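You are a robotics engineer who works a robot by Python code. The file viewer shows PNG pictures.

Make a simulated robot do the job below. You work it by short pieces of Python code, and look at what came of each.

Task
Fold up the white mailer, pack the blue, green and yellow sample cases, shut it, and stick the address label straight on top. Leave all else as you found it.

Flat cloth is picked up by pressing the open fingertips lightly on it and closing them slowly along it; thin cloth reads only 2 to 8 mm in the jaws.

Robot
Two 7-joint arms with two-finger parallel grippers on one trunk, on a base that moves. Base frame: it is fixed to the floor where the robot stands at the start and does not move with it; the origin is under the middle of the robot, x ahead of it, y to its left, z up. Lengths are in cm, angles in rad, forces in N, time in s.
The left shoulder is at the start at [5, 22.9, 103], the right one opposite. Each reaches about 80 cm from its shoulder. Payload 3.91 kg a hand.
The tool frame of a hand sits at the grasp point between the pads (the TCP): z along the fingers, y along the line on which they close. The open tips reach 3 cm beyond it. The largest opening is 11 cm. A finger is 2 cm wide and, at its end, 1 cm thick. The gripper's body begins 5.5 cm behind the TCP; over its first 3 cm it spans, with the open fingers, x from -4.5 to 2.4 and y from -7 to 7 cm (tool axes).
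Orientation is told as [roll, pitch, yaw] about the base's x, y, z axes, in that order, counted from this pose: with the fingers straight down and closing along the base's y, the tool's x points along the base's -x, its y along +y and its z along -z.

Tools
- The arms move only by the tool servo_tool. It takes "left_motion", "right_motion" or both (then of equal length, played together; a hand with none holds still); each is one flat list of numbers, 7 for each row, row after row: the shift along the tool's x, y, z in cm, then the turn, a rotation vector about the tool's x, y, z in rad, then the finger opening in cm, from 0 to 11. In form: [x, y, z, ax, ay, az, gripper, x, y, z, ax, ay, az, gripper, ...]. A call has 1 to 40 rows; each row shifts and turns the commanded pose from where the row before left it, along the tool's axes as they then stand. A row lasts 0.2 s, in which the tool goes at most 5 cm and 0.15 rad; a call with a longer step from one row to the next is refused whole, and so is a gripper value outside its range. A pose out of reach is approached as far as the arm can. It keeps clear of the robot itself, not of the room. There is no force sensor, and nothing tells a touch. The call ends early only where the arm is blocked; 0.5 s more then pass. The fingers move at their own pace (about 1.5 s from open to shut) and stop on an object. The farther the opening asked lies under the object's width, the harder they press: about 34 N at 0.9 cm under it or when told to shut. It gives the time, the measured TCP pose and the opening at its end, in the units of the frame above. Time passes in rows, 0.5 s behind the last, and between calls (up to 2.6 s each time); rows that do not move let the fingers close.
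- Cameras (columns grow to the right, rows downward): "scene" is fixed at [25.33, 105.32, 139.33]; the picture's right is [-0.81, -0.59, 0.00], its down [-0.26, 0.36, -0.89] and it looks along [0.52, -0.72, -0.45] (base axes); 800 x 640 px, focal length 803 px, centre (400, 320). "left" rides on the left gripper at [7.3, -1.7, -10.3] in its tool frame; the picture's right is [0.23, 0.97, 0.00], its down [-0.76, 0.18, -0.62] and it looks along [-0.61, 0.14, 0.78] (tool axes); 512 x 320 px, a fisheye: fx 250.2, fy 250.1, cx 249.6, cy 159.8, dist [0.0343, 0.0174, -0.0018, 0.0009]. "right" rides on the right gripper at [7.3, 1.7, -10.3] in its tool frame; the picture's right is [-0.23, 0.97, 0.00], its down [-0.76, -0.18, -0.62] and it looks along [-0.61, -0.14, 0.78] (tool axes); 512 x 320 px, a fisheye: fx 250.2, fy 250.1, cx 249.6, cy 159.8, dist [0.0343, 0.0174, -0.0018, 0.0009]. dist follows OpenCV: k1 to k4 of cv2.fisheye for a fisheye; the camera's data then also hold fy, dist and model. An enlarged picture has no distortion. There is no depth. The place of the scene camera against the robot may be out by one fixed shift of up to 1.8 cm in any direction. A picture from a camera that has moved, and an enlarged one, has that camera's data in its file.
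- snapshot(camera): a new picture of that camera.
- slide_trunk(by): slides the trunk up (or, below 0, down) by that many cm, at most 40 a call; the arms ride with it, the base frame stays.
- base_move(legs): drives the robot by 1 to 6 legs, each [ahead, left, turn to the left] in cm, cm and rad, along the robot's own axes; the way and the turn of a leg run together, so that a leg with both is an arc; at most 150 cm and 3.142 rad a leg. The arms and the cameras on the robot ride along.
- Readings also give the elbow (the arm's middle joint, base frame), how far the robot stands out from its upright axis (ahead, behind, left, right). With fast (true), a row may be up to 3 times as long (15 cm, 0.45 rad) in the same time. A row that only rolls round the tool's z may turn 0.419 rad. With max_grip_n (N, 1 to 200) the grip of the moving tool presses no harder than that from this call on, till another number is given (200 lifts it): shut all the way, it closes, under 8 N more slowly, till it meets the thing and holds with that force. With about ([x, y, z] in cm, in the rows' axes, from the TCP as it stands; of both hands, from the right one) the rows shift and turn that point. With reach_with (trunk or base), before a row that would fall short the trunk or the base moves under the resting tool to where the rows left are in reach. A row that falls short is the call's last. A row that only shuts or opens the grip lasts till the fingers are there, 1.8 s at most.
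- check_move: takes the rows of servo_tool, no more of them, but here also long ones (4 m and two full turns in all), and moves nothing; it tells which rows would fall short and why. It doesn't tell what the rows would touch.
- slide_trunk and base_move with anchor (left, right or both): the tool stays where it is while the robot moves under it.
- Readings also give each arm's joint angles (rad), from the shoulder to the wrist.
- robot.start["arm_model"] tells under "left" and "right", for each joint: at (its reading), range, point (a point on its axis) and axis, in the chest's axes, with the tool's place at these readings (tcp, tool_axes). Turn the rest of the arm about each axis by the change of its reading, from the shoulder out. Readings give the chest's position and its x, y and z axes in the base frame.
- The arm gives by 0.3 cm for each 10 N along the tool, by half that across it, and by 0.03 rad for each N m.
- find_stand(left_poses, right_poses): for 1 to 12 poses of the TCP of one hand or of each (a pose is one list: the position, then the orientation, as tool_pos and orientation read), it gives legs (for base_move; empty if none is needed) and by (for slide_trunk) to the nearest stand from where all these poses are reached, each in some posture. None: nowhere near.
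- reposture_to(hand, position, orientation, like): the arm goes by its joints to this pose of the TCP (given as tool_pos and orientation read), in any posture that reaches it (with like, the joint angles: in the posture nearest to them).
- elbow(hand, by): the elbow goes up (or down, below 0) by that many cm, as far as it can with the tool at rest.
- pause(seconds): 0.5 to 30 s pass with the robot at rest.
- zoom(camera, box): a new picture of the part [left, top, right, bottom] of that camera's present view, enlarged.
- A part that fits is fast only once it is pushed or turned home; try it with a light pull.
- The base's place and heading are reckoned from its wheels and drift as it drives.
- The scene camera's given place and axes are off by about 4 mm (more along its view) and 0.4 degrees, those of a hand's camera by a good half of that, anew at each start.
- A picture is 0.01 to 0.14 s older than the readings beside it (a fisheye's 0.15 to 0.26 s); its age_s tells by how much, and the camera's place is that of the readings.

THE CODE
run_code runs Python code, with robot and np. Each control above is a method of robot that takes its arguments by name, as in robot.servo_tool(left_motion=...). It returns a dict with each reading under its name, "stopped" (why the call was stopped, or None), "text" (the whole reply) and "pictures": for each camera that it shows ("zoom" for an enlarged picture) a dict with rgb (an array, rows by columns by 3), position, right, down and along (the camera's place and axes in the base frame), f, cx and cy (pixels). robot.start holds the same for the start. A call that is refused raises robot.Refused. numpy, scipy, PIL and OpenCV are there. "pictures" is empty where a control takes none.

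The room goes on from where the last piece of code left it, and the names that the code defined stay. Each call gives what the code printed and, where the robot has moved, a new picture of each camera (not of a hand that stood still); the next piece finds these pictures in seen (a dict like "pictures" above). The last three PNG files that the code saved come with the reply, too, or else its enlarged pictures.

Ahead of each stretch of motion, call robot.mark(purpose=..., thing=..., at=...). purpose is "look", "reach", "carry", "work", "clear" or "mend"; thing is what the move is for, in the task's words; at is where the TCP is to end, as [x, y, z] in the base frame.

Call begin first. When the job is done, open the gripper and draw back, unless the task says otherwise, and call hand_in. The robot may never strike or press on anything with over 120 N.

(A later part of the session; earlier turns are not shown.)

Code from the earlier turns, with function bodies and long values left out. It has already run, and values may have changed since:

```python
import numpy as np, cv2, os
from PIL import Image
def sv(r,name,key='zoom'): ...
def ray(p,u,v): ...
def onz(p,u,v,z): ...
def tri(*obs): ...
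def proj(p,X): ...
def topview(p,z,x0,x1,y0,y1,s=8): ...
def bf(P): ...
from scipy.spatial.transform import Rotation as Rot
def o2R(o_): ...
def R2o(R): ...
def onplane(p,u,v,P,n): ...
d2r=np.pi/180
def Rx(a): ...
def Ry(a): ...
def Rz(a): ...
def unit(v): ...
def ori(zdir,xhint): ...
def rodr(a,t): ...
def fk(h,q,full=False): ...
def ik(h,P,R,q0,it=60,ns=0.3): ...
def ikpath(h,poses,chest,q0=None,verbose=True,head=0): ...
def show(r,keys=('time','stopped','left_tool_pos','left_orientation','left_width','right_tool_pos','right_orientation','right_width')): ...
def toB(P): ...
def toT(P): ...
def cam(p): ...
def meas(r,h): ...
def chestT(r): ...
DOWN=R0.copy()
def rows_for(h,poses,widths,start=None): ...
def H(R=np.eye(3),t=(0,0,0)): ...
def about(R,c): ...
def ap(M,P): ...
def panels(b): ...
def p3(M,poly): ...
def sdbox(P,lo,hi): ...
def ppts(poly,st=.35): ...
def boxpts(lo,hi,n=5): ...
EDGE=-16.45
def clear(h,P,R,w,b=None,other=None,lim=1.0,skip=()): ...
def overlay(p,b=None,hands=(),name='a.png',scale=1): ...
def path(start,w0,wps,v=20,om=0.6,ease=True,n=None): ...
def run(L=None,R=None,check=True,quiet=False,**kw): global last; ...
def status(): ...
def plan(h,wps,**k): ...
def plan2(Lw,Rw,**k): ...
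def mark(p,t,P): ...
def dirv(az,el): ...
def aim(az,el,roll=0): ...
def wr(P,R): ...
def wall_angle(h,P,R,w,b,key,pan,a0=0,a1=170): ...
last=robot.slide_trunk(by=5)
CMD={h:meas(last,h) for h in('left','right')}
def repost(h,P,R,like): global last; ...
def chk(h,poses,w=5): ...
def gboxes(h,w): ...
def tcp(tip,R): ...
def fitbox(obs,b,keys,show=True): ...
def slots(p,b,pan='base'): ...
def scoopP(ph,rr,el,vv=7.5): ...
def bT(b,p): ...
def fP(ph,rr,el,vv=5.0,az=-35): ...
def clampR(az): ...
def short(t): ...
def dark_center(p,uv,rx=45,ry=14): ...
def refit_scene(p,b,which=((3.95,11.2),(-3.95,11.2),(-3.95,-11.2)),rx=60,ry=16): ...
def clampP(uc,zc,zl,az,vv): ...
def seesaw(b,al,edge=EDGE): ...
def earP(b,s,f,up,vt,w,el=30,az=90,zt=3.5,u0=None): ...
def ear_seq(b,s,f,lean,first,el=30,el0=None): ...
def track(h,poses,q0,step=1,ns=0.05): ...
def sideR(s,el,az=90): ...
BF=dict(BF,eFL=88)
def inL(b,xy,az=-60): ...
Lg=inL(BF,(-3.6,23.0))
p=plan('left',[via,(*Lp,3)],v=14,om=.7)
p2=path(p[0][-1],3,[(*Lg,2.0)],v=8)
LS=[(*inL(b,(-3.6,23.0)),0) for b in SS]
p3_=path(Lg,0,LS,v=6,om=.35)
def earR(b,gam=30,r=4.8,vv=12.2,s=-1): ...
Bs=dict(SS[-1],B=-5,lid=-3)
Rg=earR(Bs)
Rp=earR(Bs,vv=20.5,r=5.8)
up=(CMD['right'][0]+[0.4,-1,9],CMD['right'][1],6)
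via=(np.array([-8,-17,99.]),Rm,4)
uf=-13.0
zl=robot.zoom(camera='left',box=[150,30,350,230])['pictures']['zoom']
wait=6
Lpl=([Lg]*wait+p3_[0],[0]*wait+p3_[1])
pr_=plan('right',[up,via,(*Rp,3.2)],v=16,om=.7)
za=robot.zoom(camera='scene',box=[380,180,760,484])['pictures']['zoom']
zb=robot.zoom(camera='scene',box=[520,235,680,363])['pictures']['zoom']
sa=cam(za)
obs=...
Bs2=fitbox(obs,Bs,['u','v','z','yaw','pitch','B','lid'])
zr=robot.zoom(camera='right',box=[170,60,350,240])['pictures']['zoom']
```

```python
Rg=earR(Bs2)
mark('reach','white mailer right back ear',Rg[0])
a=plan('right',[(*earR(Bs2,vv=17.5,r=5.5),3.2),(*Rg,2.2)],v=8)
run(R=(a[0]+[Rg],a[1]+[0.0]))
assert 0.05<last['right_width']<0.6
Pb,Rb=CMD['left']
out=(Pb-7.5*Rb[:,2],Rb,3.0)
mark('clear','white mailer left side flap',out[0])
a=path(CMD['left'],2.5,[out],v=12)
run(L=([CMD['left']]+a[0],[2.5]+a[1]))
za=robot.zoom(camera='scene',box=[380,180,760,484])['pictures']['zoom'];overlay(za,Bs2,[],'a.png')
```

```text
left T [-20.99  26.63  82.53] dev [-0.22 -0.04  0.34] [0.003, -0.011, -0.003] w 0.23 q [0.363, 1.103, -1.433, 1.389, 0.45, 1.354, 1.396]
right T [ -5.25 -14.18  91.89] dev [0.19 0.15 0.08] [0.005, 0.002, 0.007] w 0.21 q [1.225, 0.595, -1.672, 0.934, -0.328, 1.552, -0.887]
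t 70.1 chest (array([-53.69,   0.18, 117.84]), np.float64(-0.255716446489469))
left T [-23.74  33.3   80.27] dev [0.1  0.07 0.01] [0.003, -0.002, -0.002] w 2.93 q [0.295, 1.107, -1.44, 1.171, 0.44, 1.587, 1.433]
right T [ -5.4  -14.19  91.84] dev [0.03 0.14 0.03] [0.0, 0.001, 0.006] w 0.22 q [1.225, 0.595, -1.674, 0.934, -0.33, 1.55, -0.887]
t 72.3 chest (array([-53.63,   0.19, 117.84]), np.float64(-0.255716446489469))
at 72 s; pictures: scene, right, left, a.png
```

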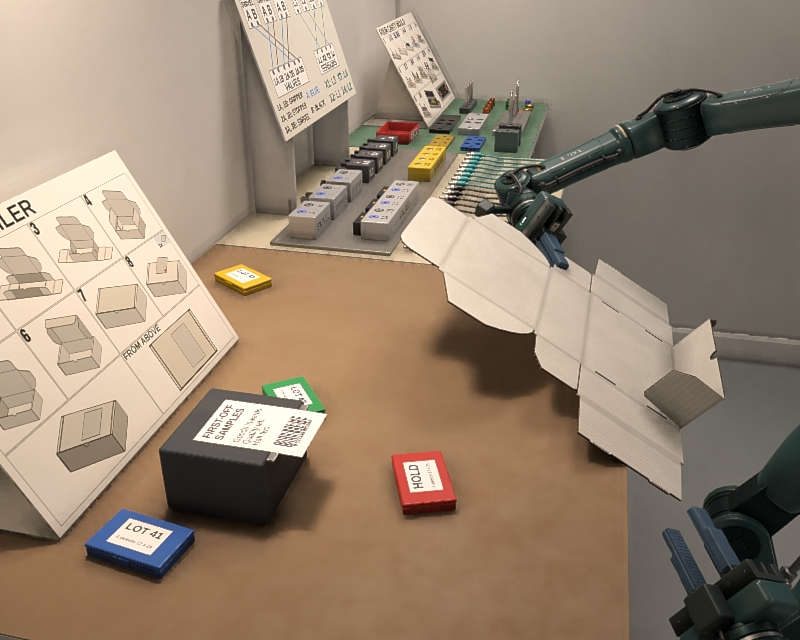

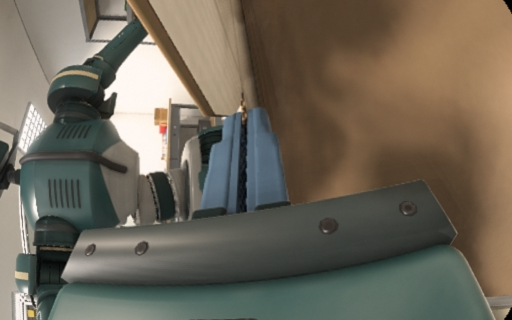

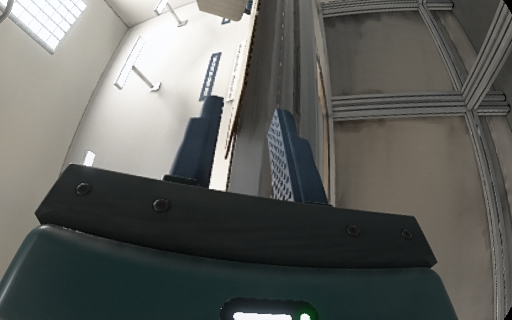

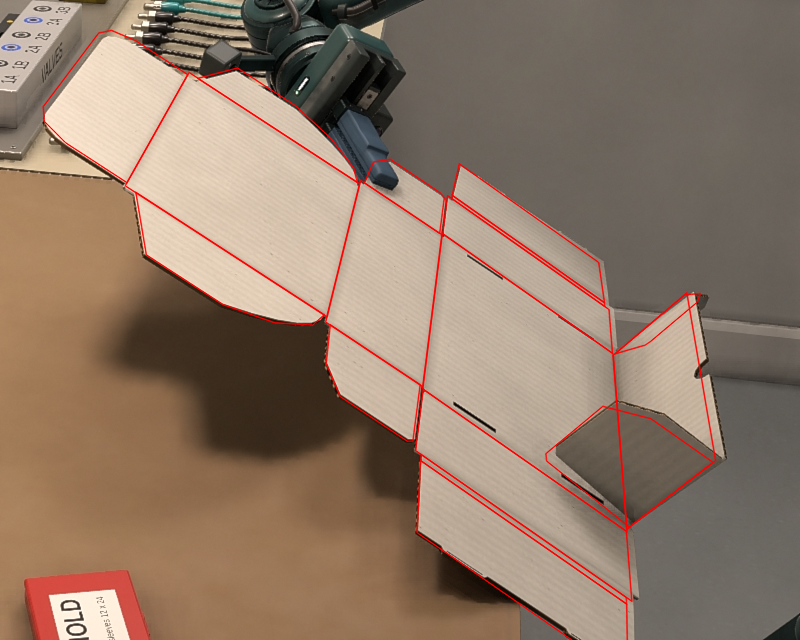

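```python
def st(u,z,Th,**k):
    al=np.degrees(np.arctan2(z-85.15,u+7.65-EDGE));return dict(BF,u=u,v=0.75,yaw=0,z=z,pitch=-al,B=Th-al,**k)
foldB=[st(-15.5,88.0,35),st(-13.4,86.6,45),st(uf,85.45,65),st(uf,85.3,95),st(uf,85.25,125,eBR=-3)]
for b in foldB: print(round(b['B']),clear('right',*earR(b),0.3,b,lim=1.0,skip=('eBR','back')),clear('left',*CMD['left'],3,b,lim=1.0))
pf=plan('right',[(*earR(b),0) for b in foldB],v=6,om=.42)
mark('work','white mailer back wall',pf[0][-1][0])
run(R=pf)
za=robot.zoom(camera='scene',box=[480,150,800,470])['pictures']['zoom'];overlay(za,foldB[-1],[],'a.png')
```

```text
17 [] []
37 [] []
63 [] []
94 [] []
124 [] []
left T [-23.76  33.27  80.28] dev [0.07 0.03 0.02] [0.002, -0.003, -0.003] w 2.93 q [0.293, 1.1, -1.44, 1.162, 0.44, 1.588, 1.433]
right T [ -8.66 -13.86  91.02] dev [0.16 0.18 0.51] [0.007, -0.007, 0.003] w 0.22 q [0.972, 1.066, -1.435, 1.81, -0.747, 0.496, -2.087]
t 77.5 chest (array([-53.64,   0.26, 118.02]), np.float64(-0.255716446489469))
at 78 s; pictures: scene, right, a.png
```

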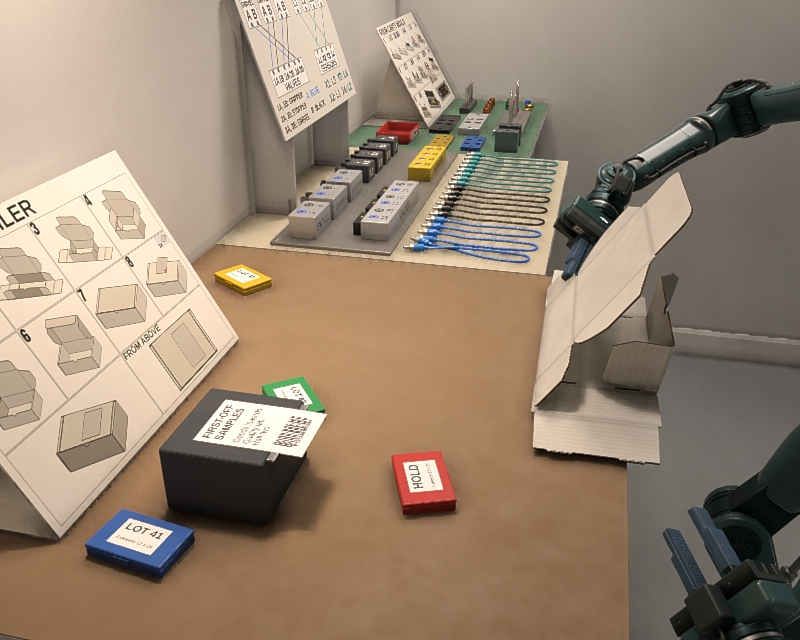

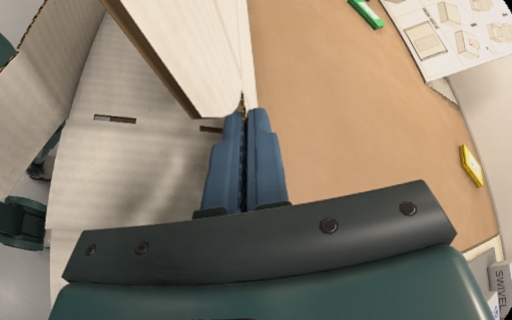

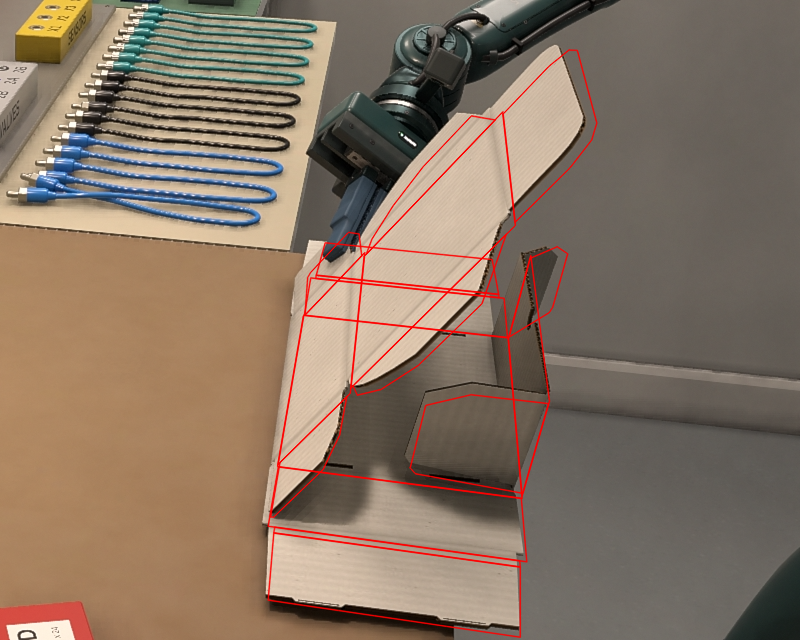

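```python
sa=cam(za);pr=cam(seen['right'])
obs=[(sa,'iL',(6.9,26.5),266,597),(sa,'iL',(-6.9,26.5),519,627),(sa,'oL',(7.6,19.0),263,522),(sa,'oL',(-7.6,19.0),523,554),(sa,'iR',(6.9,-26.5),309,241),(pr,'base',(-3.95,-11.2),115,118.5),
(sa,'back',(14.75,11.4,-.15),346,383),(sa,'eBL',(12.82,18.45,0),325,462),(sa,'eBL',(8.2,18.45,0),273,511),(sa,'lid',(29.35,10.7,0),512,211),(sa,'lid',(29.35,-10.7,0),490,109),(sa,'front',(-14.62,-11.4),522,253),(sa,'front',(-14.62,11.4),548,394)]
Bk=fitbox(obs,foldB[-1],['u','v','z','yaw','B','lid','F'])
print(earR(Bk)[0]-meas(last,'right')[0])
overlay(za,Bk,[],'a.png')
sv(robot.zoom(camera='scene',box=[520,370,680,480]),'b.png');
```

```text
{'u': -12.42, 'v': 1.06, 'z': 85.74, 'yaw': 1.28, 'B': 125.02, 'lid': -0.87, 'F': 82.15} res [0.16 0.16 0.11 0.13 0.45 0.16 0.3  0.32 0.22 0.41 0.32 0.3  0.04]
[ 0.7   0.22 -0.05]
at 78 s; pictures: a.png, b.png
```

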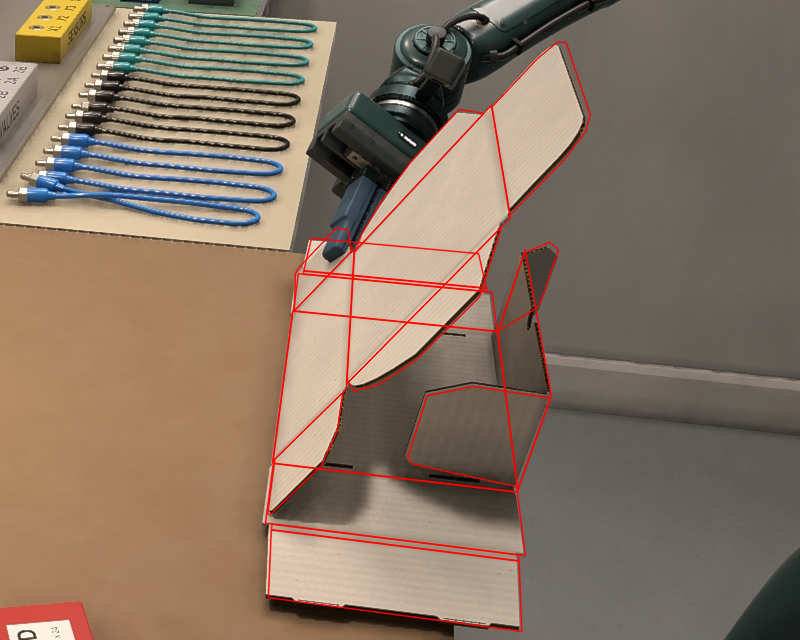

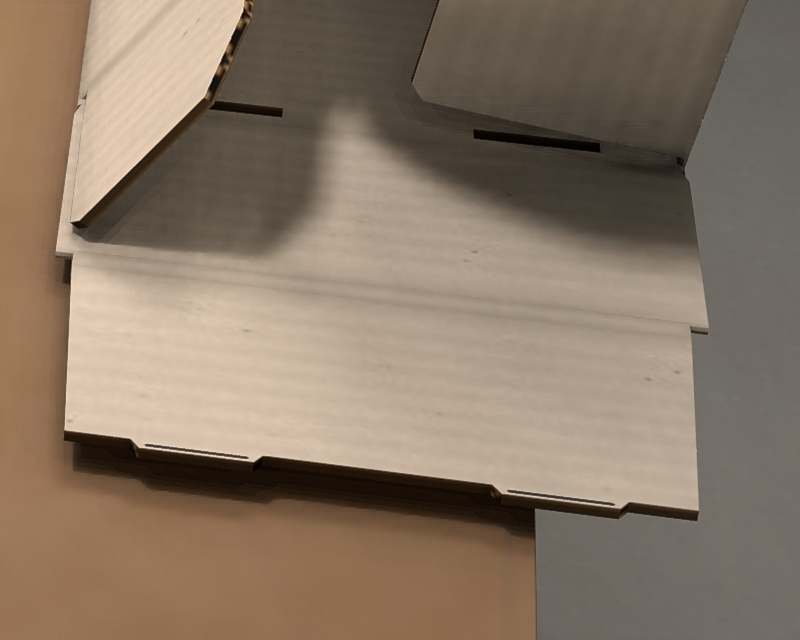

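```python
def st2(Th,e,z=85.1): return dict(BF,u=-12.35,v=0.9,yaw=0.4,z=z,pitch=0,B=Th,eBR=e,F=83)
RG=5.5
print(earR(st2(125,-3),r=RG)[0],meas(last,'right')[0],CMD['right'][0])
fb=[st2(133,-12),st2(141,-26),st2(150,-45),st2(158,-60)]
for b in fb: print(round(b['B']),clear('right',*earR(b,r=RG),0.3,b,lim=1.0,skip=('eBR','back')))
pf=plan('right',[(*earR(b,r=RG),0) for b in fb],v=5,om=.42)
mark('work','white mailer back wall',pf[0][-1][0])
run(R=pf)
za=robot.zoom(camera='scene',box=[480,200,800,480])['pictures']['zoom'];overlay(za,dict(fb[-1],eBL=-60,lid=-20),[],'a.png')
```

```text
[ -8.46 -13.87  90.94] [ -8.66 -13.86  91.02] [ -8.82 -14.04  90.51]
133 [(0.62, 'tip-', 'dR'), (0.73, 'tip+', 'dR'), (0.79, 'fin-', 'dR'), (0.96, 'fin+', 'dR')]
141 [(0.67, 'tip-', 'dR'), (0.91, 'fin-', 'dR'), (0.92, 'tip+', 'dR')]
150 [(0.8, 'tip-', 'dR'), (0.91, 'tip+', 'lid'), (0.98, 'tip+', 'dR')]
158 [(0.82, 'tip+', 'lid'), (0.94, 'tip-', 'dR'), (0.97, 'tip+', 'dR')]
left T [-23.77  33.27  80.25] dev [ 0.06  0.04 -0.01] [0.002, -0.003, -0.003] w 2.93 q [0.295, 1.105, -1.44, 1.173, 0.44, 1.585, 1.433]
right T [ -9.52 -11.91  91.63] dev [0.46 0.25 1.14] [0.023, -0.01, -0.01] w 0.29 q [1.447, 0.89, -1.742, 1.969, -1.703, 0.846, -1.826]
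t 81.1 chest (array([-53.68,   0.3 , 117.77]), np.float64(-0.255716446489469))
at 81 s; pictures: scene, right, a.png
```

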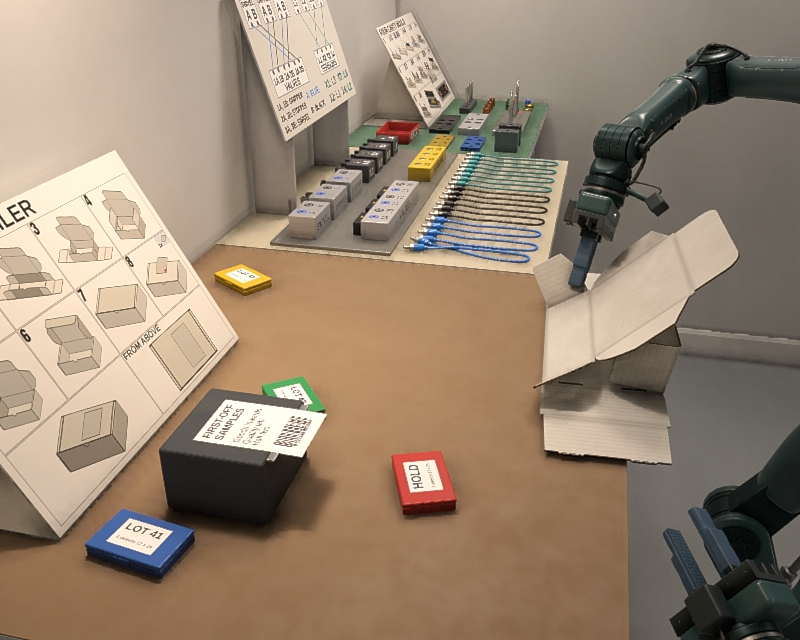

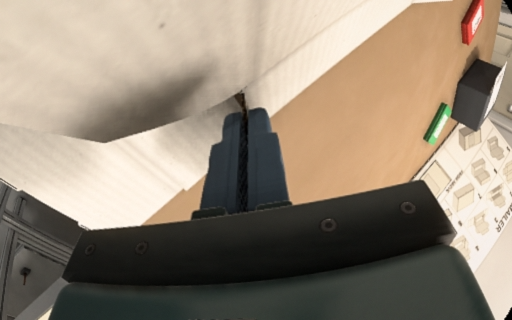

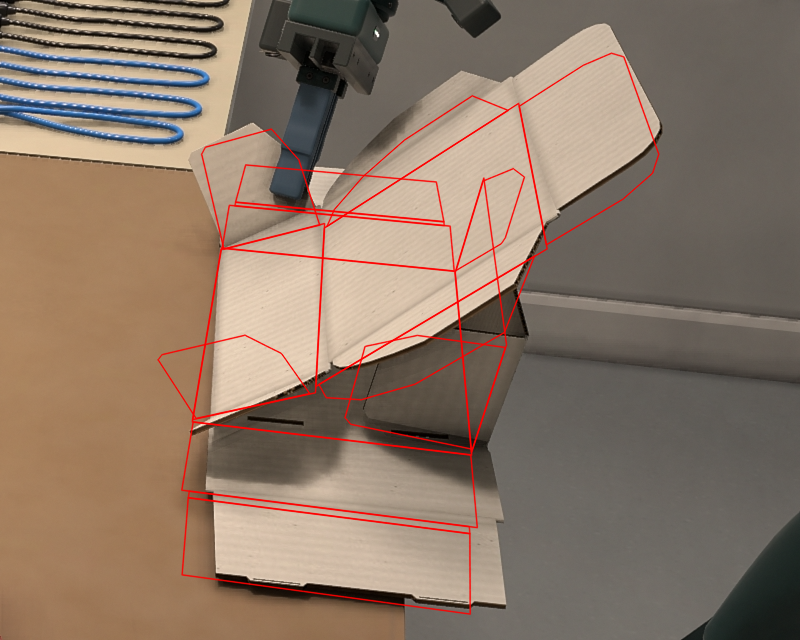

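```python
sa=cam(za)
obs=[(sa,'iL',(6.9,26.5),216,574),(sa,'iL',(-6.9,26.5),506,603),(sa,'oL',(7.6,19.0),206,490),(sa,'oL',(-7.6,19.0),503,518),(sa,'base',(3.95,11.2),276,420),(sa,'back',(7.8,-11.4,0),221,246),
(sa,'back',(14.75,11.4,-.15),331,364),(sa,'back',(14.75,-11.4,-.15),320,207),(sa,'lid',(29.35,10.7,-.1),556,212),(sa,'lid',(29.35,-10.7,-.1),513,76),(sa,'front',(-14.62,11.4),527,336)]
Bk=fitbox(obs,dict(fb[-1],lid=-5),['u','v','z','yaw','B','lid','F'])
def st3(Th,e,z,u,yaw): return dict(BF,u=u,v=0.9,yaw=yaw,z=z,pitch=0,B=Th,eBR=e,F=83)
rb=[st3(148,-45,85.3,-12.35,.4),st3(135,-25,85.3,-12.35,.3),st3(115,-18,85.3,-12.35,0),st3(95,-18,85.3,-12.35,0),st3(78,-18,85.3,-12.35,0)]
for b in rb: print(round(b['B']),clear('right',*earR(b,r=RG),0.3,b,lim=.6,skip=('eBR','back')))
pf=plan('right',[(*earR(b,r=RG),0) for b in rb],v=7,om=.55)
mark('work','white mailer back wall',pf[0][-1][0])
run(R=pf)
za=robot.zoom(camera='scene',box=[420,130,800,480])['pictures']['zoom'];overlay(za,dict(rb[-1],eBL=-18),[],'a.png')
```

```text
{'u': -12.89, 'v': 0.88, 'z': 85.53, 'yaw': 2.8, 'B': 149.93, 'lid': -13.39, 'F': 81.52} res [0.09 0.07 0.11 0.11 0.07 0.21 0.43 0.29 0.23 0.18 0.01]
148 []
135 []
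115 []
95 []
78 []
left T [-23.76  33.29  80.26] dev [0.07 0.05 0.  ] [0.002, -0.003, -0.003] w 2.93 q [0.293, 1.091, -1.44, 1.152, 0.438, 1.592, 1.433]
right T [ -1.97 -13.59  92.55] dev [0.23 0.14 0.62] [-0.003, -0.006, 0.005] w 0.18 q [1.264, 0.541, -1.58, 0.881, -0.555, 1.504, -1.649]
t 85.8 chest (array([-53.69,   0.16, 118.19]), np.float64(-0.255716446489469))
at 86 s; pictures: scene, right, a.png
```

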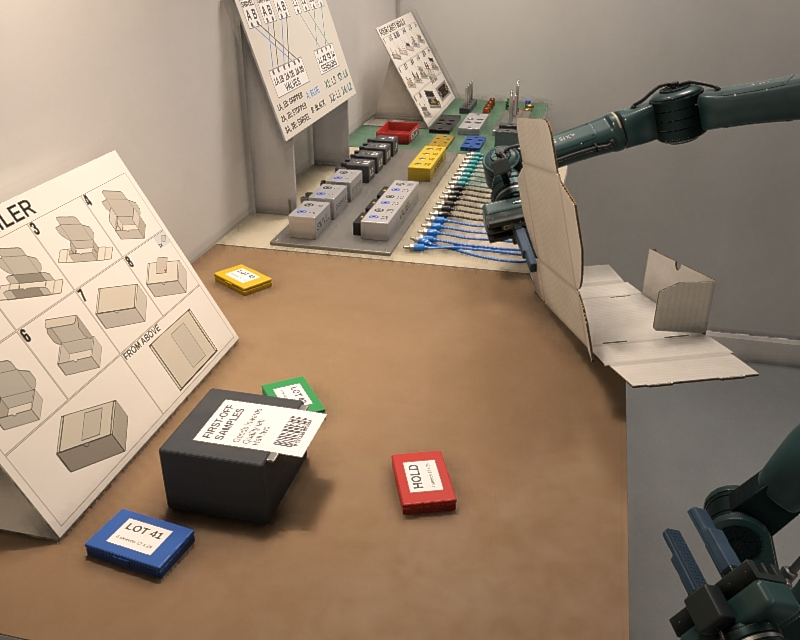

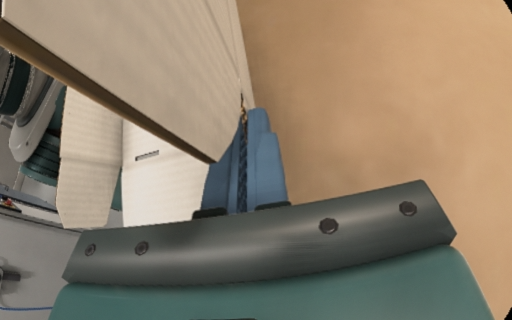

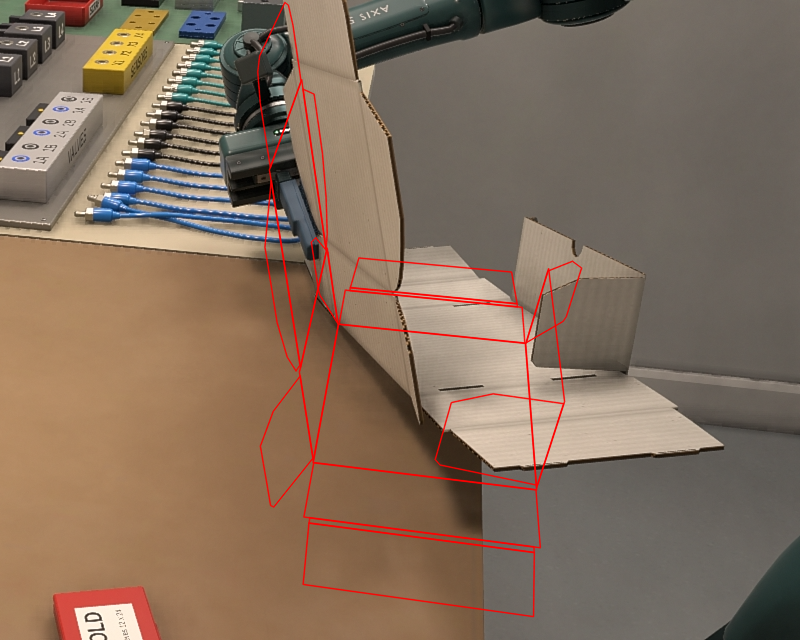

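```python
_panels0=panels
def panels(b):
    P=_panels0(b);ro=b.get('roll',0)
    if ro==0: return P
    M0=H(Rz(b['yaw']),(b['u'],b['v'],b['z']));A=M0@H(Rx(ro))@np.linalg.inv(M0)
    return {k:(A@M,poly) for k,(M,poly) in P.items()}
zb=robot.zoom(camera='scene',box=[480,100,790,400])['pictures']['zoom'];Image.fromarray(zb['rgb']).save('b.png')
sa=cam(za);pr=cam(seen['right'])
obs=[(sa,'iL',(6.9,26.5),494,467),(sa,'iL',(-6.9,26.5),723,446),(sa,'oL',(7.6,19.0),450,432),(sa,'oL',(-7.6,19.0),678,407),(sa,'base',(3.95,11.2),461,388),(sa,'base',(-3.95,11.2),573,377),(sa,'base',(-3.95,-11.2),471,304),(sa,'iR',(-6.9,-26.5),450,246),(pr,'base',(-3.95,-11.2),147,155.5),
(sa,'back',(14.75,11.4,0),396,293),(sa,'lid',(29.35,10.7,0),358,79),(sa,'front',(-14.62,11.4,0),644,273),(sa,'front',(-14.62,-11.4,0),527,218),(sa,'eBL',(8.2,18.45,0),419,421),(sa,'dL',(26.35,16.85,0),390,136),(sa,'dL',(21.1,16.85,0),402,221)]
Bk=fitbox(obs,dict(rb[-1],yaw=20,roll=15,z=88,eBL=-10),['u','v','z','yaw','roll','pitch','B','lid','F','eBL','dL'])
Pm,Rm_=meas(last,'right');Mb=panels(Bk)['back'][0]
print('tcp in back frame',ap(np.linalg.inv(Mb),Pm)-[7.65,0,0]);print(Mb[:3,:3].T@Rm_)
overlay(za,Bk,[],'a.png');overlay(seen['right'],Bk,[],'c.png',2)
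```

```text
{'u': -14.83, 'v': -0.81, 'z': 89.32, 'yaw': 17.07, 'roll': 10.58, 'pitch': 3.49, 'B': 83.19, 'lid': -1.7, 'F': 82.13, 'eBL': -10.32, 'dL': -0.91} res [0.11 0.16 0.47 0.02 0.15 0.13 0.59 0.8  0.18 0.14 0.06 0.24 0.47 0.1  0.15 0.06]
tcp in back frame [  6.17 -15.13   0.21]
[[ 0.8  -0.02 -0.6 ]
 [ 0.6  -0.01  0.8 ]
 [-0.02 -1.    0.  ]]
at 86 s; pictures: b.png, a.png, c.png
```

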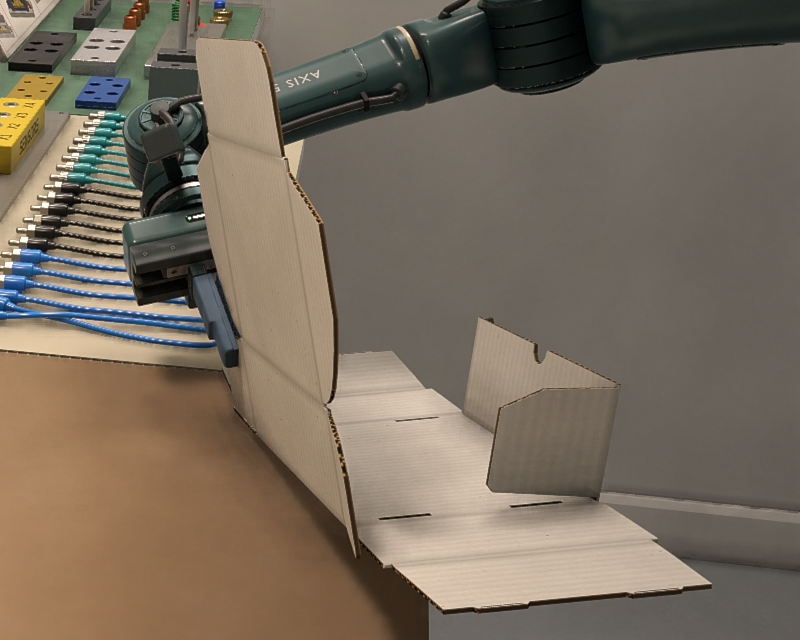

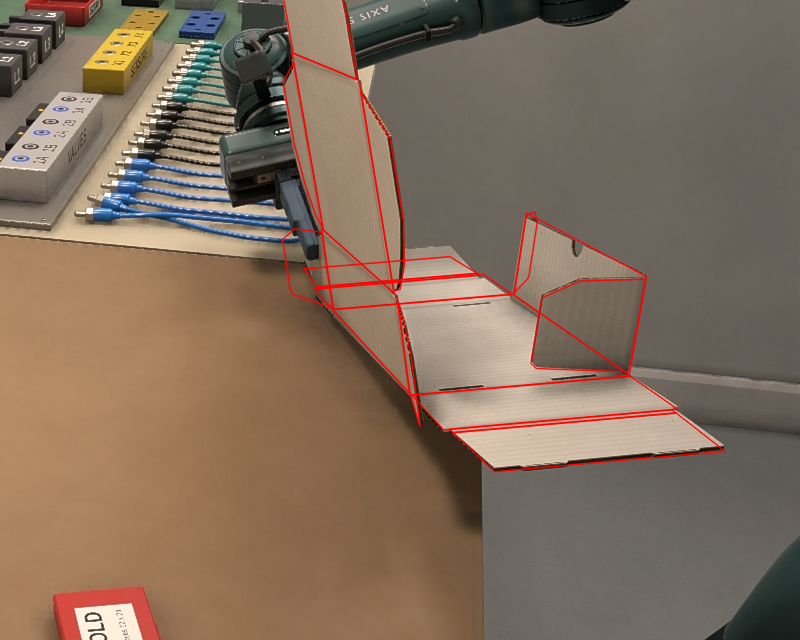

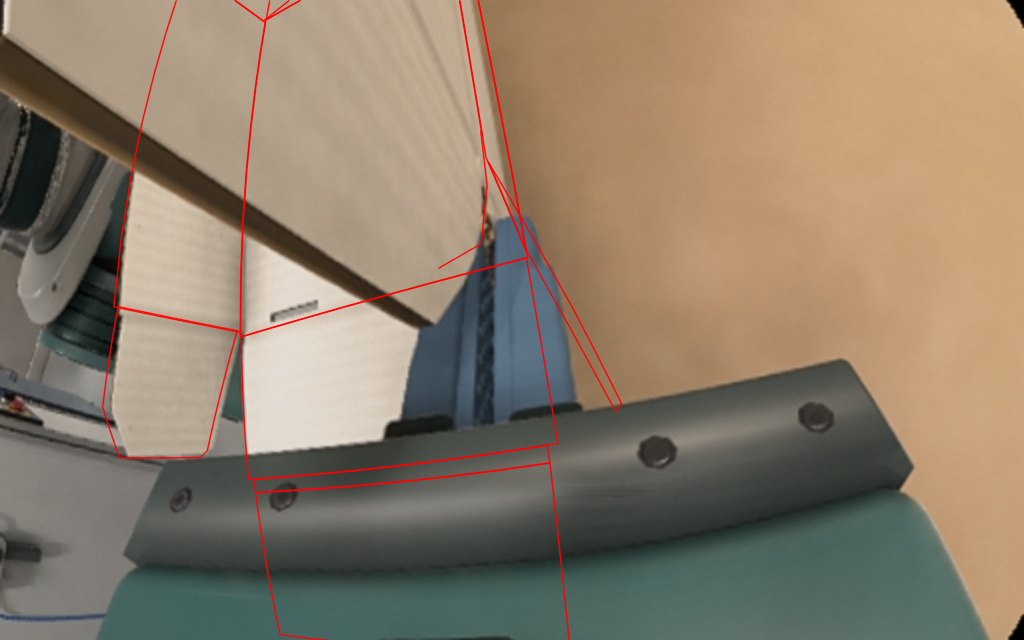

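```python
Tg=np.linalg.inv(Mb)@H(Rm_,Pm)
def gripPose(b): M=panels(b)['back'][0]@Tg;return M[:3,3],M[:3,:3]
Bk['eBR']=0
for n in('eBR','oR','iR','base'): print(n,p3(*panels(Bk)[n])[:,2])
B2=dict(Bk,u=-12.5,v=0.9,yaw=0,roll=0,pitch=0,z=85.2,B=84)
B15=dict(B2,u=-13,v=.4,yaw=4,roll=2.5,pitch=1,z=86.7)
for b in(B15,B2): print(gripPose(b)[0],clear('right',*gripPose(b),0.3,b,lim=.6,skip=('eBR','back')))
pf=plan('right',[(*gripPose(B15),0),(*gripPose(B2),0)],v=3,om=.25)
mark('mend','white mailer',pf[0][-1][0])
run(R=pf)
za=robot.zoom(camera='scene',box=[420,130,800,480])['pictures']['zoom'];overlay(za,B2,[],'a.png')
```

```text
eBR [87.43 86.2  86.47 90.93 92.63 93.79]
oR [88.09 87.19 85.86 86.77]
iR [86.63 85.77 84.5  85.33]
base [88.1  87.18 91.46 92.38]
[ -3.76 -14.37  92.18] [(0.31, 'cam', 'dR')]
[ -4.42 -14.23  91.36] [(0.31, 'cam', 'dR')]
left T [-23.85  33.2   80.31] dev [-0.01 -0.04  0.05] [0.003, -0.005, -0.004] w 2.93 q [0.293, 1.091, -1.44, 1.15, 0.438, 1.593, 1.433]
right T [ -3.71 -14.18  92.29] dev [0.7  0.04 0.93] [0.012, -0.003, -0.001] w 0.18 q [1.304, 0.827, -1.639, 1.422, -0.723, 0.97, -1.346]
t 88.2 chest (array([-53.72,   0.12, 118.21]), np.float64(-0.255716446489469))
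at 88 s; pictures: scene, right, a.png
```

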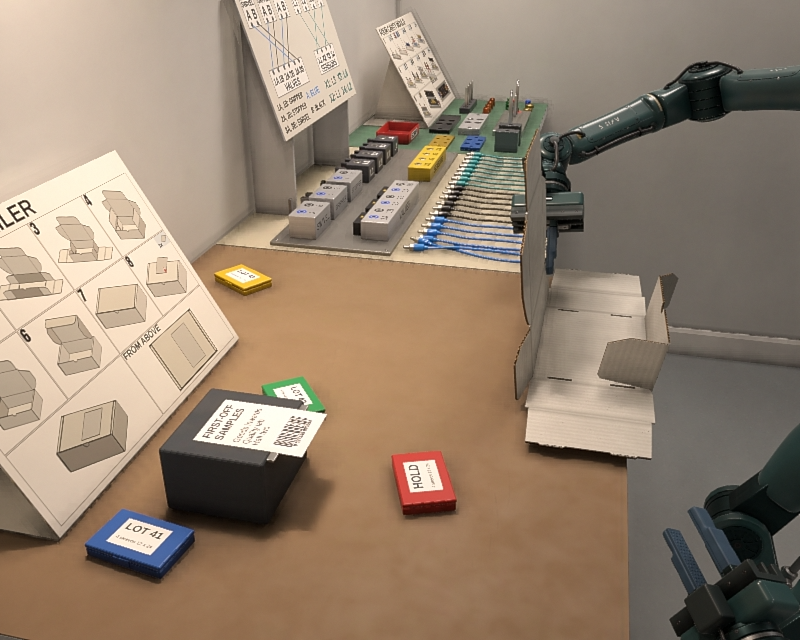

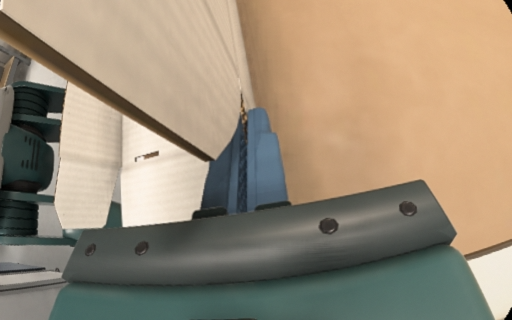

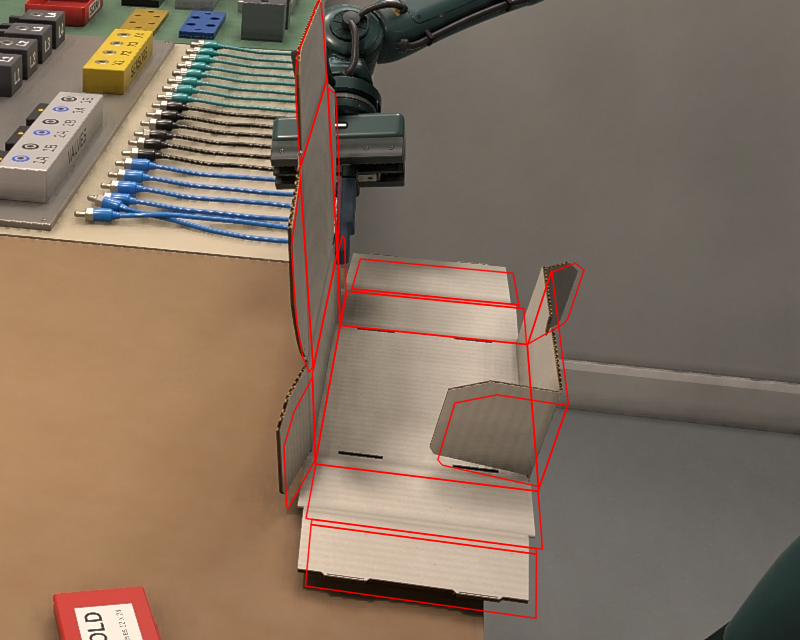

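```python
Pm,Rm_=meas(last,'right')
tg=(Pm+[-0.1,0,-0.1],Rx(-1.5)@CMD['right'][1])
mark('clear','white mailer right back ear',tg[0])
a=plan('right',[(*tg,0)],n=3,ease=False)
run(R=(a[0]+[tg,tg],a[1]+[1.2,2.6]))
za=robot.zoom(camera='scene',box=[460,110,760,480])['pictures']['zoom'];overlay(za,dict(B2,u=-11.9),[],'a.png');Image.fromarray(za['rgb']).save('b.png')
```

```text
left T [-23.83  33.11  80.32] dev [ 0.01 -0.12  0.06] [0.003, -0.001, -0.003] w 2.93 q [0.295, 1.105, -1.44, 1.171, 0.44, 1.585, 1.433]
right T [ -3.69 -14.16  92.31] dev [0.12 0.02 0.12] [-0.006, 0.004, 0.0] w 2.63 q [1.368, 0.815, -1.707, 1.424, -0.721, 0.967, -1.318]
t 89.6 chest (array([-53.73,   0.23, 117.95]), np.float64(-0.255716446489469))
at 90 s; pictures: scene, right, a.png, b.png
```

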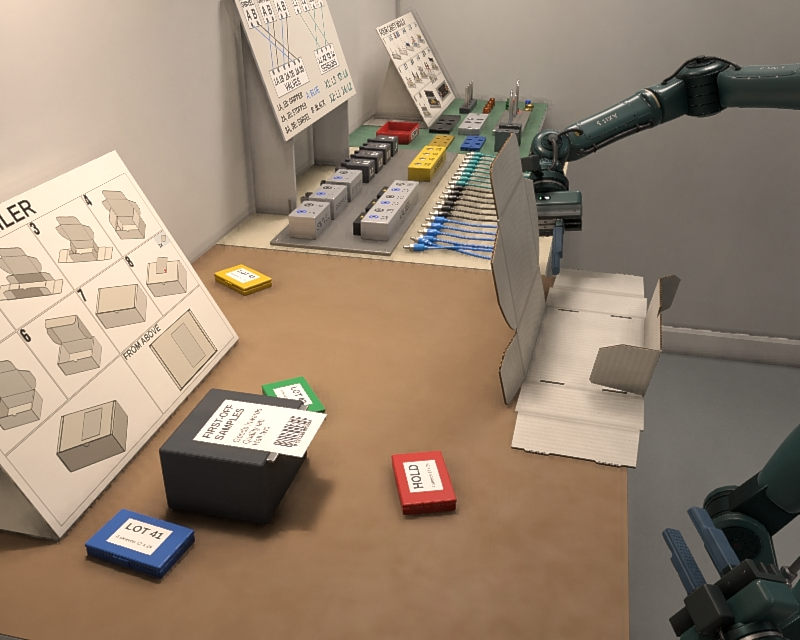

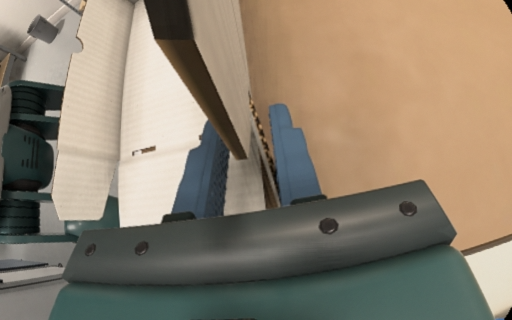

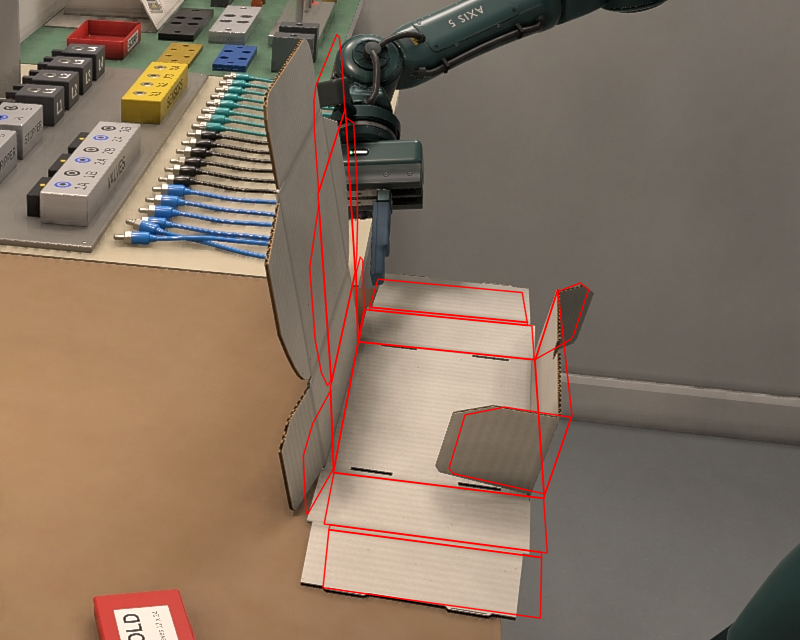

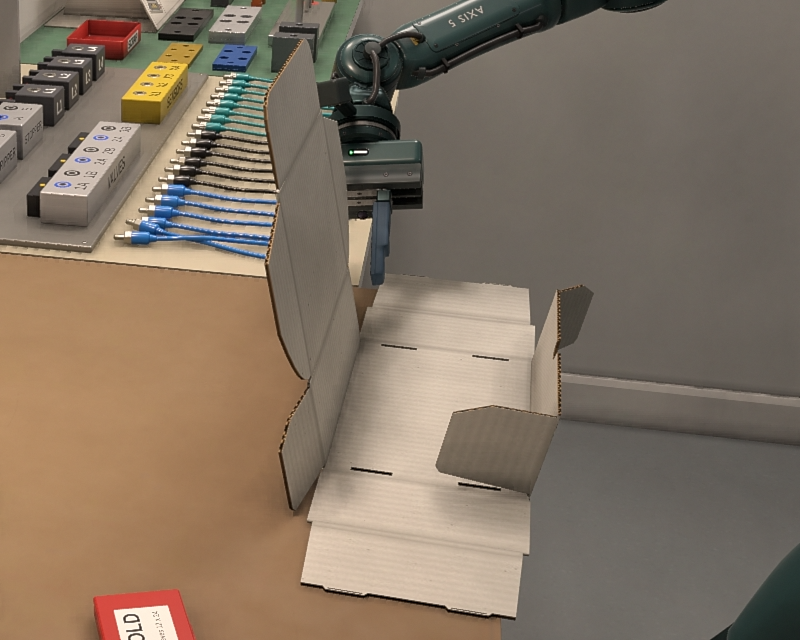

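```python
sa=cam(za)
B2=dict(B2,z=85.15,u=-11.4,yaw=-2)
B2=fitbox([(sa,'iL',(6.9,26.5),301,582),(sa,'iL',(-6.9,26.5),517,615),(sa,'base',(3.95,11.2),371,471),(sa,'base',(-3.95,11.2),479,486),(sa,'base',(-3.95,-11.2),490,357),(sa,'base',(3.95,-11.2),399,347)],B2,['u','v','yaw'])
B2=fitbox([(sa,'back',(14.75,11.4,0),310,379),(sa,'lid',(29.35,10.7,0),279,190),(sa,'front',(-14.62,11.4,0),559,415),(sa,'front',(-14.62,-11.4,0),558,290),(sa,'eBL',(8.2,18.45,0),291,509),(sa,'eBL',(12.82,18.45,0),281,450),(sa,'dL',(26.35,16.85,0),268,261),(sa,'tuck',(36.2,-7.6,0),303,40),(sa,'eFL',(-12.82,18.45,0),454,411),(sa,'eFL',(-8.2,18.45,0),437,464),(sa,'eFR',(-12.82,-18.45,0),591,294)],B2,['B','lid','F','eBL','dL','eFL','eFR'])
overlay(za,B2,[],'a.png')
ch,hd=chestT(last)
Lh=(bT(B2,[1.2,4.3,88.0]),Rz(B2['yaw'])@DOWN);Lh0=(Lh[0]+[-4,6,13],Lh[1])
res=ikpath('left',[Lh0,Lh],ch,np.array([.9,.9,-.9,1.6,1.3,-1.5,.6]),head=hd)
qa=np.array(last['left_joint angles']);qb=res[0][0]
for s in np.linspace(0,1,9):
    p_,R_,pts,_=fk('left',qa+(qb-qa)*s,True);print('   ',p_+ch,R_[:,2],clear('left',p_+ch,R_,3,B2,lim=3)[:2])
```

```text
{'u': -11.43, 'v': 0.94, 'yaw': -2.09} res [0.07 0.04 0.06 0.07 0.02 0.09]
{'B': 79.41, 'lid': -2.23, 'F': 81.27, 'eBL': -9.94, 'dL': -1.75, 'eFL': 90.74, 'eFR': -30.14} res [0.37 0.24 0.12 0.12 0.09 0.23 0.34 0.25 0.05 0.03 0.12]
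l 0 [ 1.76  0.64 -1.72  1.99  1.7  -1.48  1.3 ] err 0.00 0.000 elb [30.7  39.73  4.64] wr [39.61 11.13  2.05]
l 1 [ 1.43  0.39 -1.75  1.67  1.42 -1.36  1.27] err 0.00 0.000 elb [34.09 32.89 -4.37] wr [ 43.64   5.15 -10.95]
    [-24.12  33.42  80.31] [ 0.41 -0.88  0.26] []
    [-13.77  28.92  80.51] [ 0.57 -0.81  0.15] [(-1.23, 'fin-', 'TABLE'), (-1.16, 'tip-', 'TABLE')]
    [-5.35 24.51 82.14] [ 0.68 -0.73  0.02] [(-1.26, 'body', 'iL'), (-1.25, 'fin-', 'TABLE')]
    [ 0.27 19.77 84.59] [ 0.71 -0.69 -0.15] [(-2.47, 'body', 'iL'), (-1.92, 'cam', 'iL')]
    [ 2.56 14.8  87.47] [ 0.65 -0.67 -0.35] [(-1.21, 'body', 'TABLE'), (-1.15, 'tip+', 'TABLE')]
    [ 1.45 10.42 90.52] [ 0.52 -0.64 -0.56] [(-1.5, 'body', 'dL'), (-0.97, 'xbox', 'dL')]
    [-2.53  7.85 93.62] [ 0.33 -0.55 -0.77] [(-0.67, 'tip+', 'back'), (-0.62, 'tip-', 'lid')]
    [-8.21  8.1  96.92] [ 0.14 -0.34 -0.93] []
    [-14.12  11.37 101.  ] [ 0. -0. -1.] []
at 90 s; pictures: a.png
```

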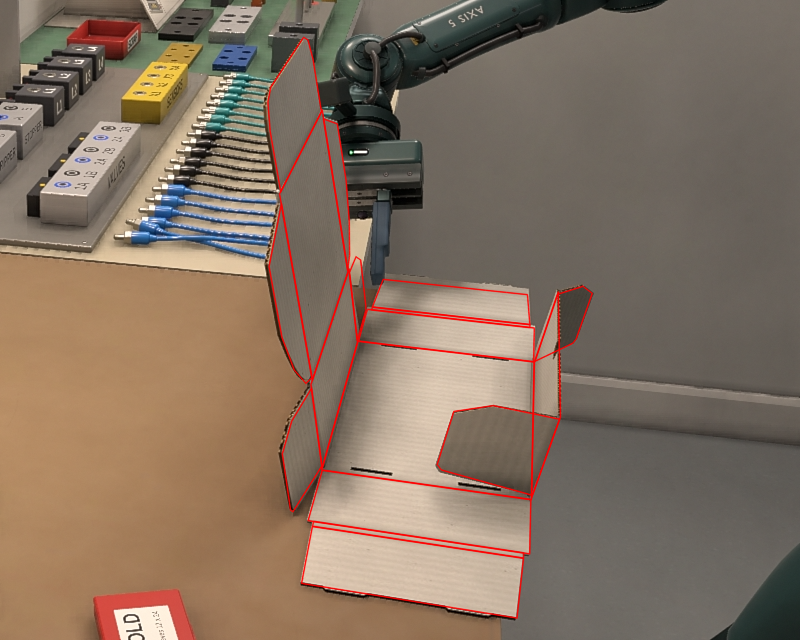

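```python
def jline(h,qa,qb,n=12):
    out=[]
    for s in np.linspace(0,1,n+1)[1:]:
        p_,R_=fk(h,qa+(qb-qa)*s);out.append((Rz(hd)@p_+ch,Rz(hd)@R_))
    return out
P0,R0_=CMD['left']
Ra=ori(dirv(-66,8),[-1,-.4,0])
A=(np.array([-24,33,96.]),Ra)
qs=track('left',plan('left',[(*A,4)],v=18)[0],last['left_joint angles'],20);qa=qs[-1]
for tgt in([-19,26,103],[-16,20,103]):
    T2=(np.array(tgt,float),Rz(-8)@DOWN)
    for q0 in([.7,1.2,-.9,2.2,1.2,-1.7,.6],[1.3,1.1,-1.4,2.2,1.5,-1.6,.9]):
        qb,ep,er=ik('left',Rz(-hd)@(T2[0]-ch),Rz(-hd)@T2[1],q0,ns=0);J=jline('left',qa,qb)
        print(tgt,qb,[(np.round(x[0]).tolist()) for x in J[1::2]],[clear('left',*x,4,B2,lim=3)[:1] for x in J if clear('left',*x,4,B2,lim=3)])
        pp=plan('left',[(*A,4)]+[(*x,5) for x in J]+[(Lh[0]+[-1,1,9],Lh[1],6),(Lh[0]+[0,0,1],Lh[1],6)],v=22,om=.7)
        print(len(pp[0]),short(chk('left',pp[0])))
```

```text
0 [ 0.3   1.15 -1.44  1.24  0.44  1.54  1.46] 0.00 0.00 [  9.51  50.35 -13.84]
7 [ 0.42  1.78 -1.32  1.96  0.33  1.03  2.15] 0.00 0.00 [ 3.59 53.64  4.32]
[-19, 26, 103] [ 0.98  1.04 -0.73  2.25  1.53 -1.99  0.94] [[-14.0, 32.0, 95.0], [-8.0, 31.0, 95.0], [-6.0, 29.0, 95.0], [-8.0, 27.0, 96.0], [-13.0, 25.0, 99.0], [-19.0, 26.0, 103.0]] []
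35 ok
[-19, 26, 103] [ 1.45  1.18 -1.29  2.25  1.65 -1.74  0.93] [[-15.0, 33.0, 96.0], [-9.0, 32.0, 96.0], [-7.0, 30.0, 96.0], [-8.0, 28.0, 97.0], [-13.0, 26.0, 99.0], [-19.0, 26.0, 103.0]] []
35 ok
[-16, 20, 103] [ 1.14  0.83 -0.91  2.13  1.49 -2.    1.06] [[-14.0, 31.0, 94.0], [-7.0, 30.0, 94.0], [-5.0, 27.0, 94.0], [-6.0, 23.0, 95.0], [-11.0, 20.0, 98.0], [-16.0, 20.0, 103.0]] []
32 ok
[-16, 20, 103] [ 1.47  0.93 -1.31  2.13  1.61 -1.76  1.06] [[-14.0, 32.0, 95.0], [-8.0, 30.0, 94.0], [-5.0, 27.0, 94.0], [-6.0, 23.0, 96.0], [-10.0, 20.0, 98.0], [-16.0, 20.0, 103.0]] []
32 ok
at 90 s; pictures: scene
```

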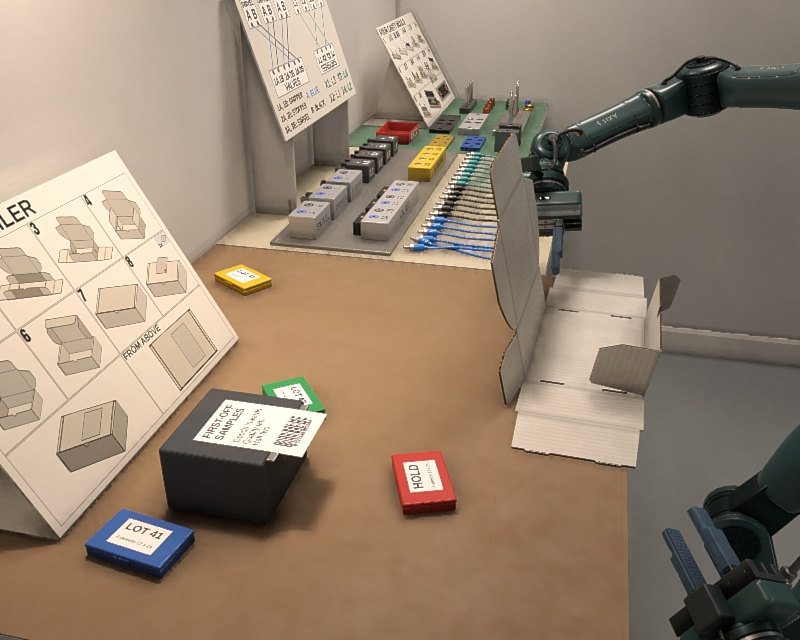

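```python
cands=[]
for A_,M_ in[(([-23,31,93.],dirv(-62,10)),([-15,19,99.],dirv(-50,55))),(([-22,31,93.],dirv(-55,8)),([-13,19,98.5],dirv(-35,50))),(([-21,31,93.],dirv(-50,5)),([-11,22,98.],dirv(-35,35)))]:
    wp=[(np.array(A_[0]),ori(A_[1],[-1,-.6,0]),4),(np.array(M_[0]),ori(M_[1],[-1,0,-.2]),5),(Lh[0]+[-.5,2,10],Lh[1],6),(Lh[0]+[0,0,1],Lh[1],6)]
    pp=plan('left',wp,v=20,om=.65);t=short(chk('left',pp[0]))
    cl=[(i,clear('left',*x,5,B2,lim=1.5)[:1]) for i,x in enumerate(pp[0][:-2]) if clear('left',*x,5,B2,lim=1.5)]
    print(len(pp[0]),t,cl);cands.append((t,cl,pp))
```

```text
22 left hand would fall short: row 18, 19, 20, 21, 22 (row 18: joint 1, 2 at its end (1 is at the shoulder); short by 1.5 cm and 0.07 rad; another postur []
23 left hand would fall short: row 19, 20, 21, 22, 23 (row 19: joint 1, 2 at its end (1 is at the shoulder); short by 1.7 cm and 0.105 rad; another postu []
24 ok []
at 90 s; pictures: scene
```

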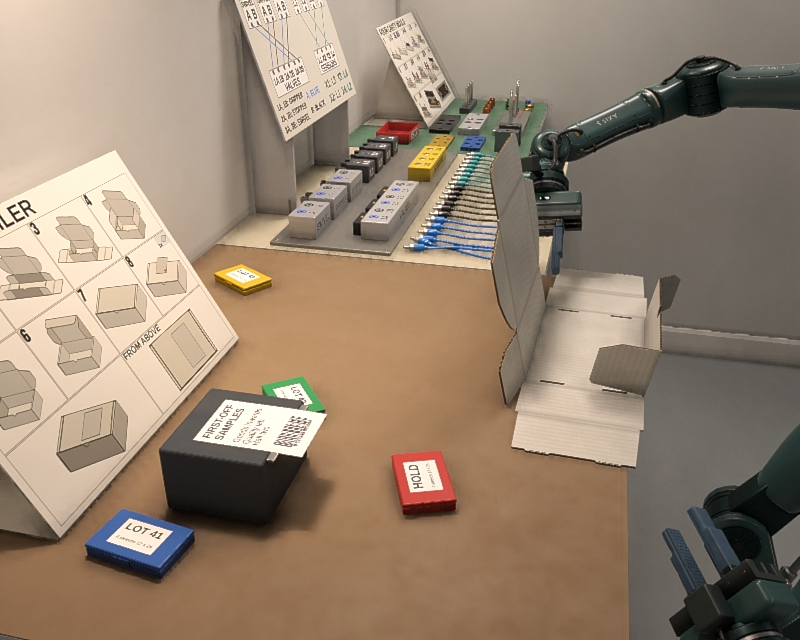

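```python
pp=cands[2][2]
Lh=(bT(B2,[1.2,4.3,87.65]),Lh[1])
p2=path(pp[0][-1],6,[(*Lh,6)],v=3,ease=False)
mark('reach','white mailer floor',Lh[0])
run(L=(pp[0]+p2[0],pp[1]+p2[1]))
za=robot.zoom(camera='scene',box=[460,110,760,480])['pictures']['zoom'];overlay(za,B2,[],'a.png')
```

```text
CHECK: left hand would fall short: row 20, 21, 22, 23, 24, 25, 27 (row 20: joint 1, 2 at its end (1 is at the shoulder); short by 1.7 cm and 0.122 rad; another posture of the arm reaches the last pose; with reach_with the robot looks for a place from which the rows are in reach)
Traceback (most recent call last):
  File "code74", line 5, in <module>
    run(L=(pp[0]+p2[0],pp[1]+p2[1]))
    ~~~^^^^^^^^^^^^^^^^^^^^^^^^^^^^^
  File "code17", line 71, in run
    if not t.startswith('every row'): print('CHECK:',t);raise RuntimeError('not in reach')
                                                        ^^^^^^^^^^^^^^^^^^^^^^^^^^^^^^^^^^
RuntimeError: not in reach
at 90 s; pictures: scene
```

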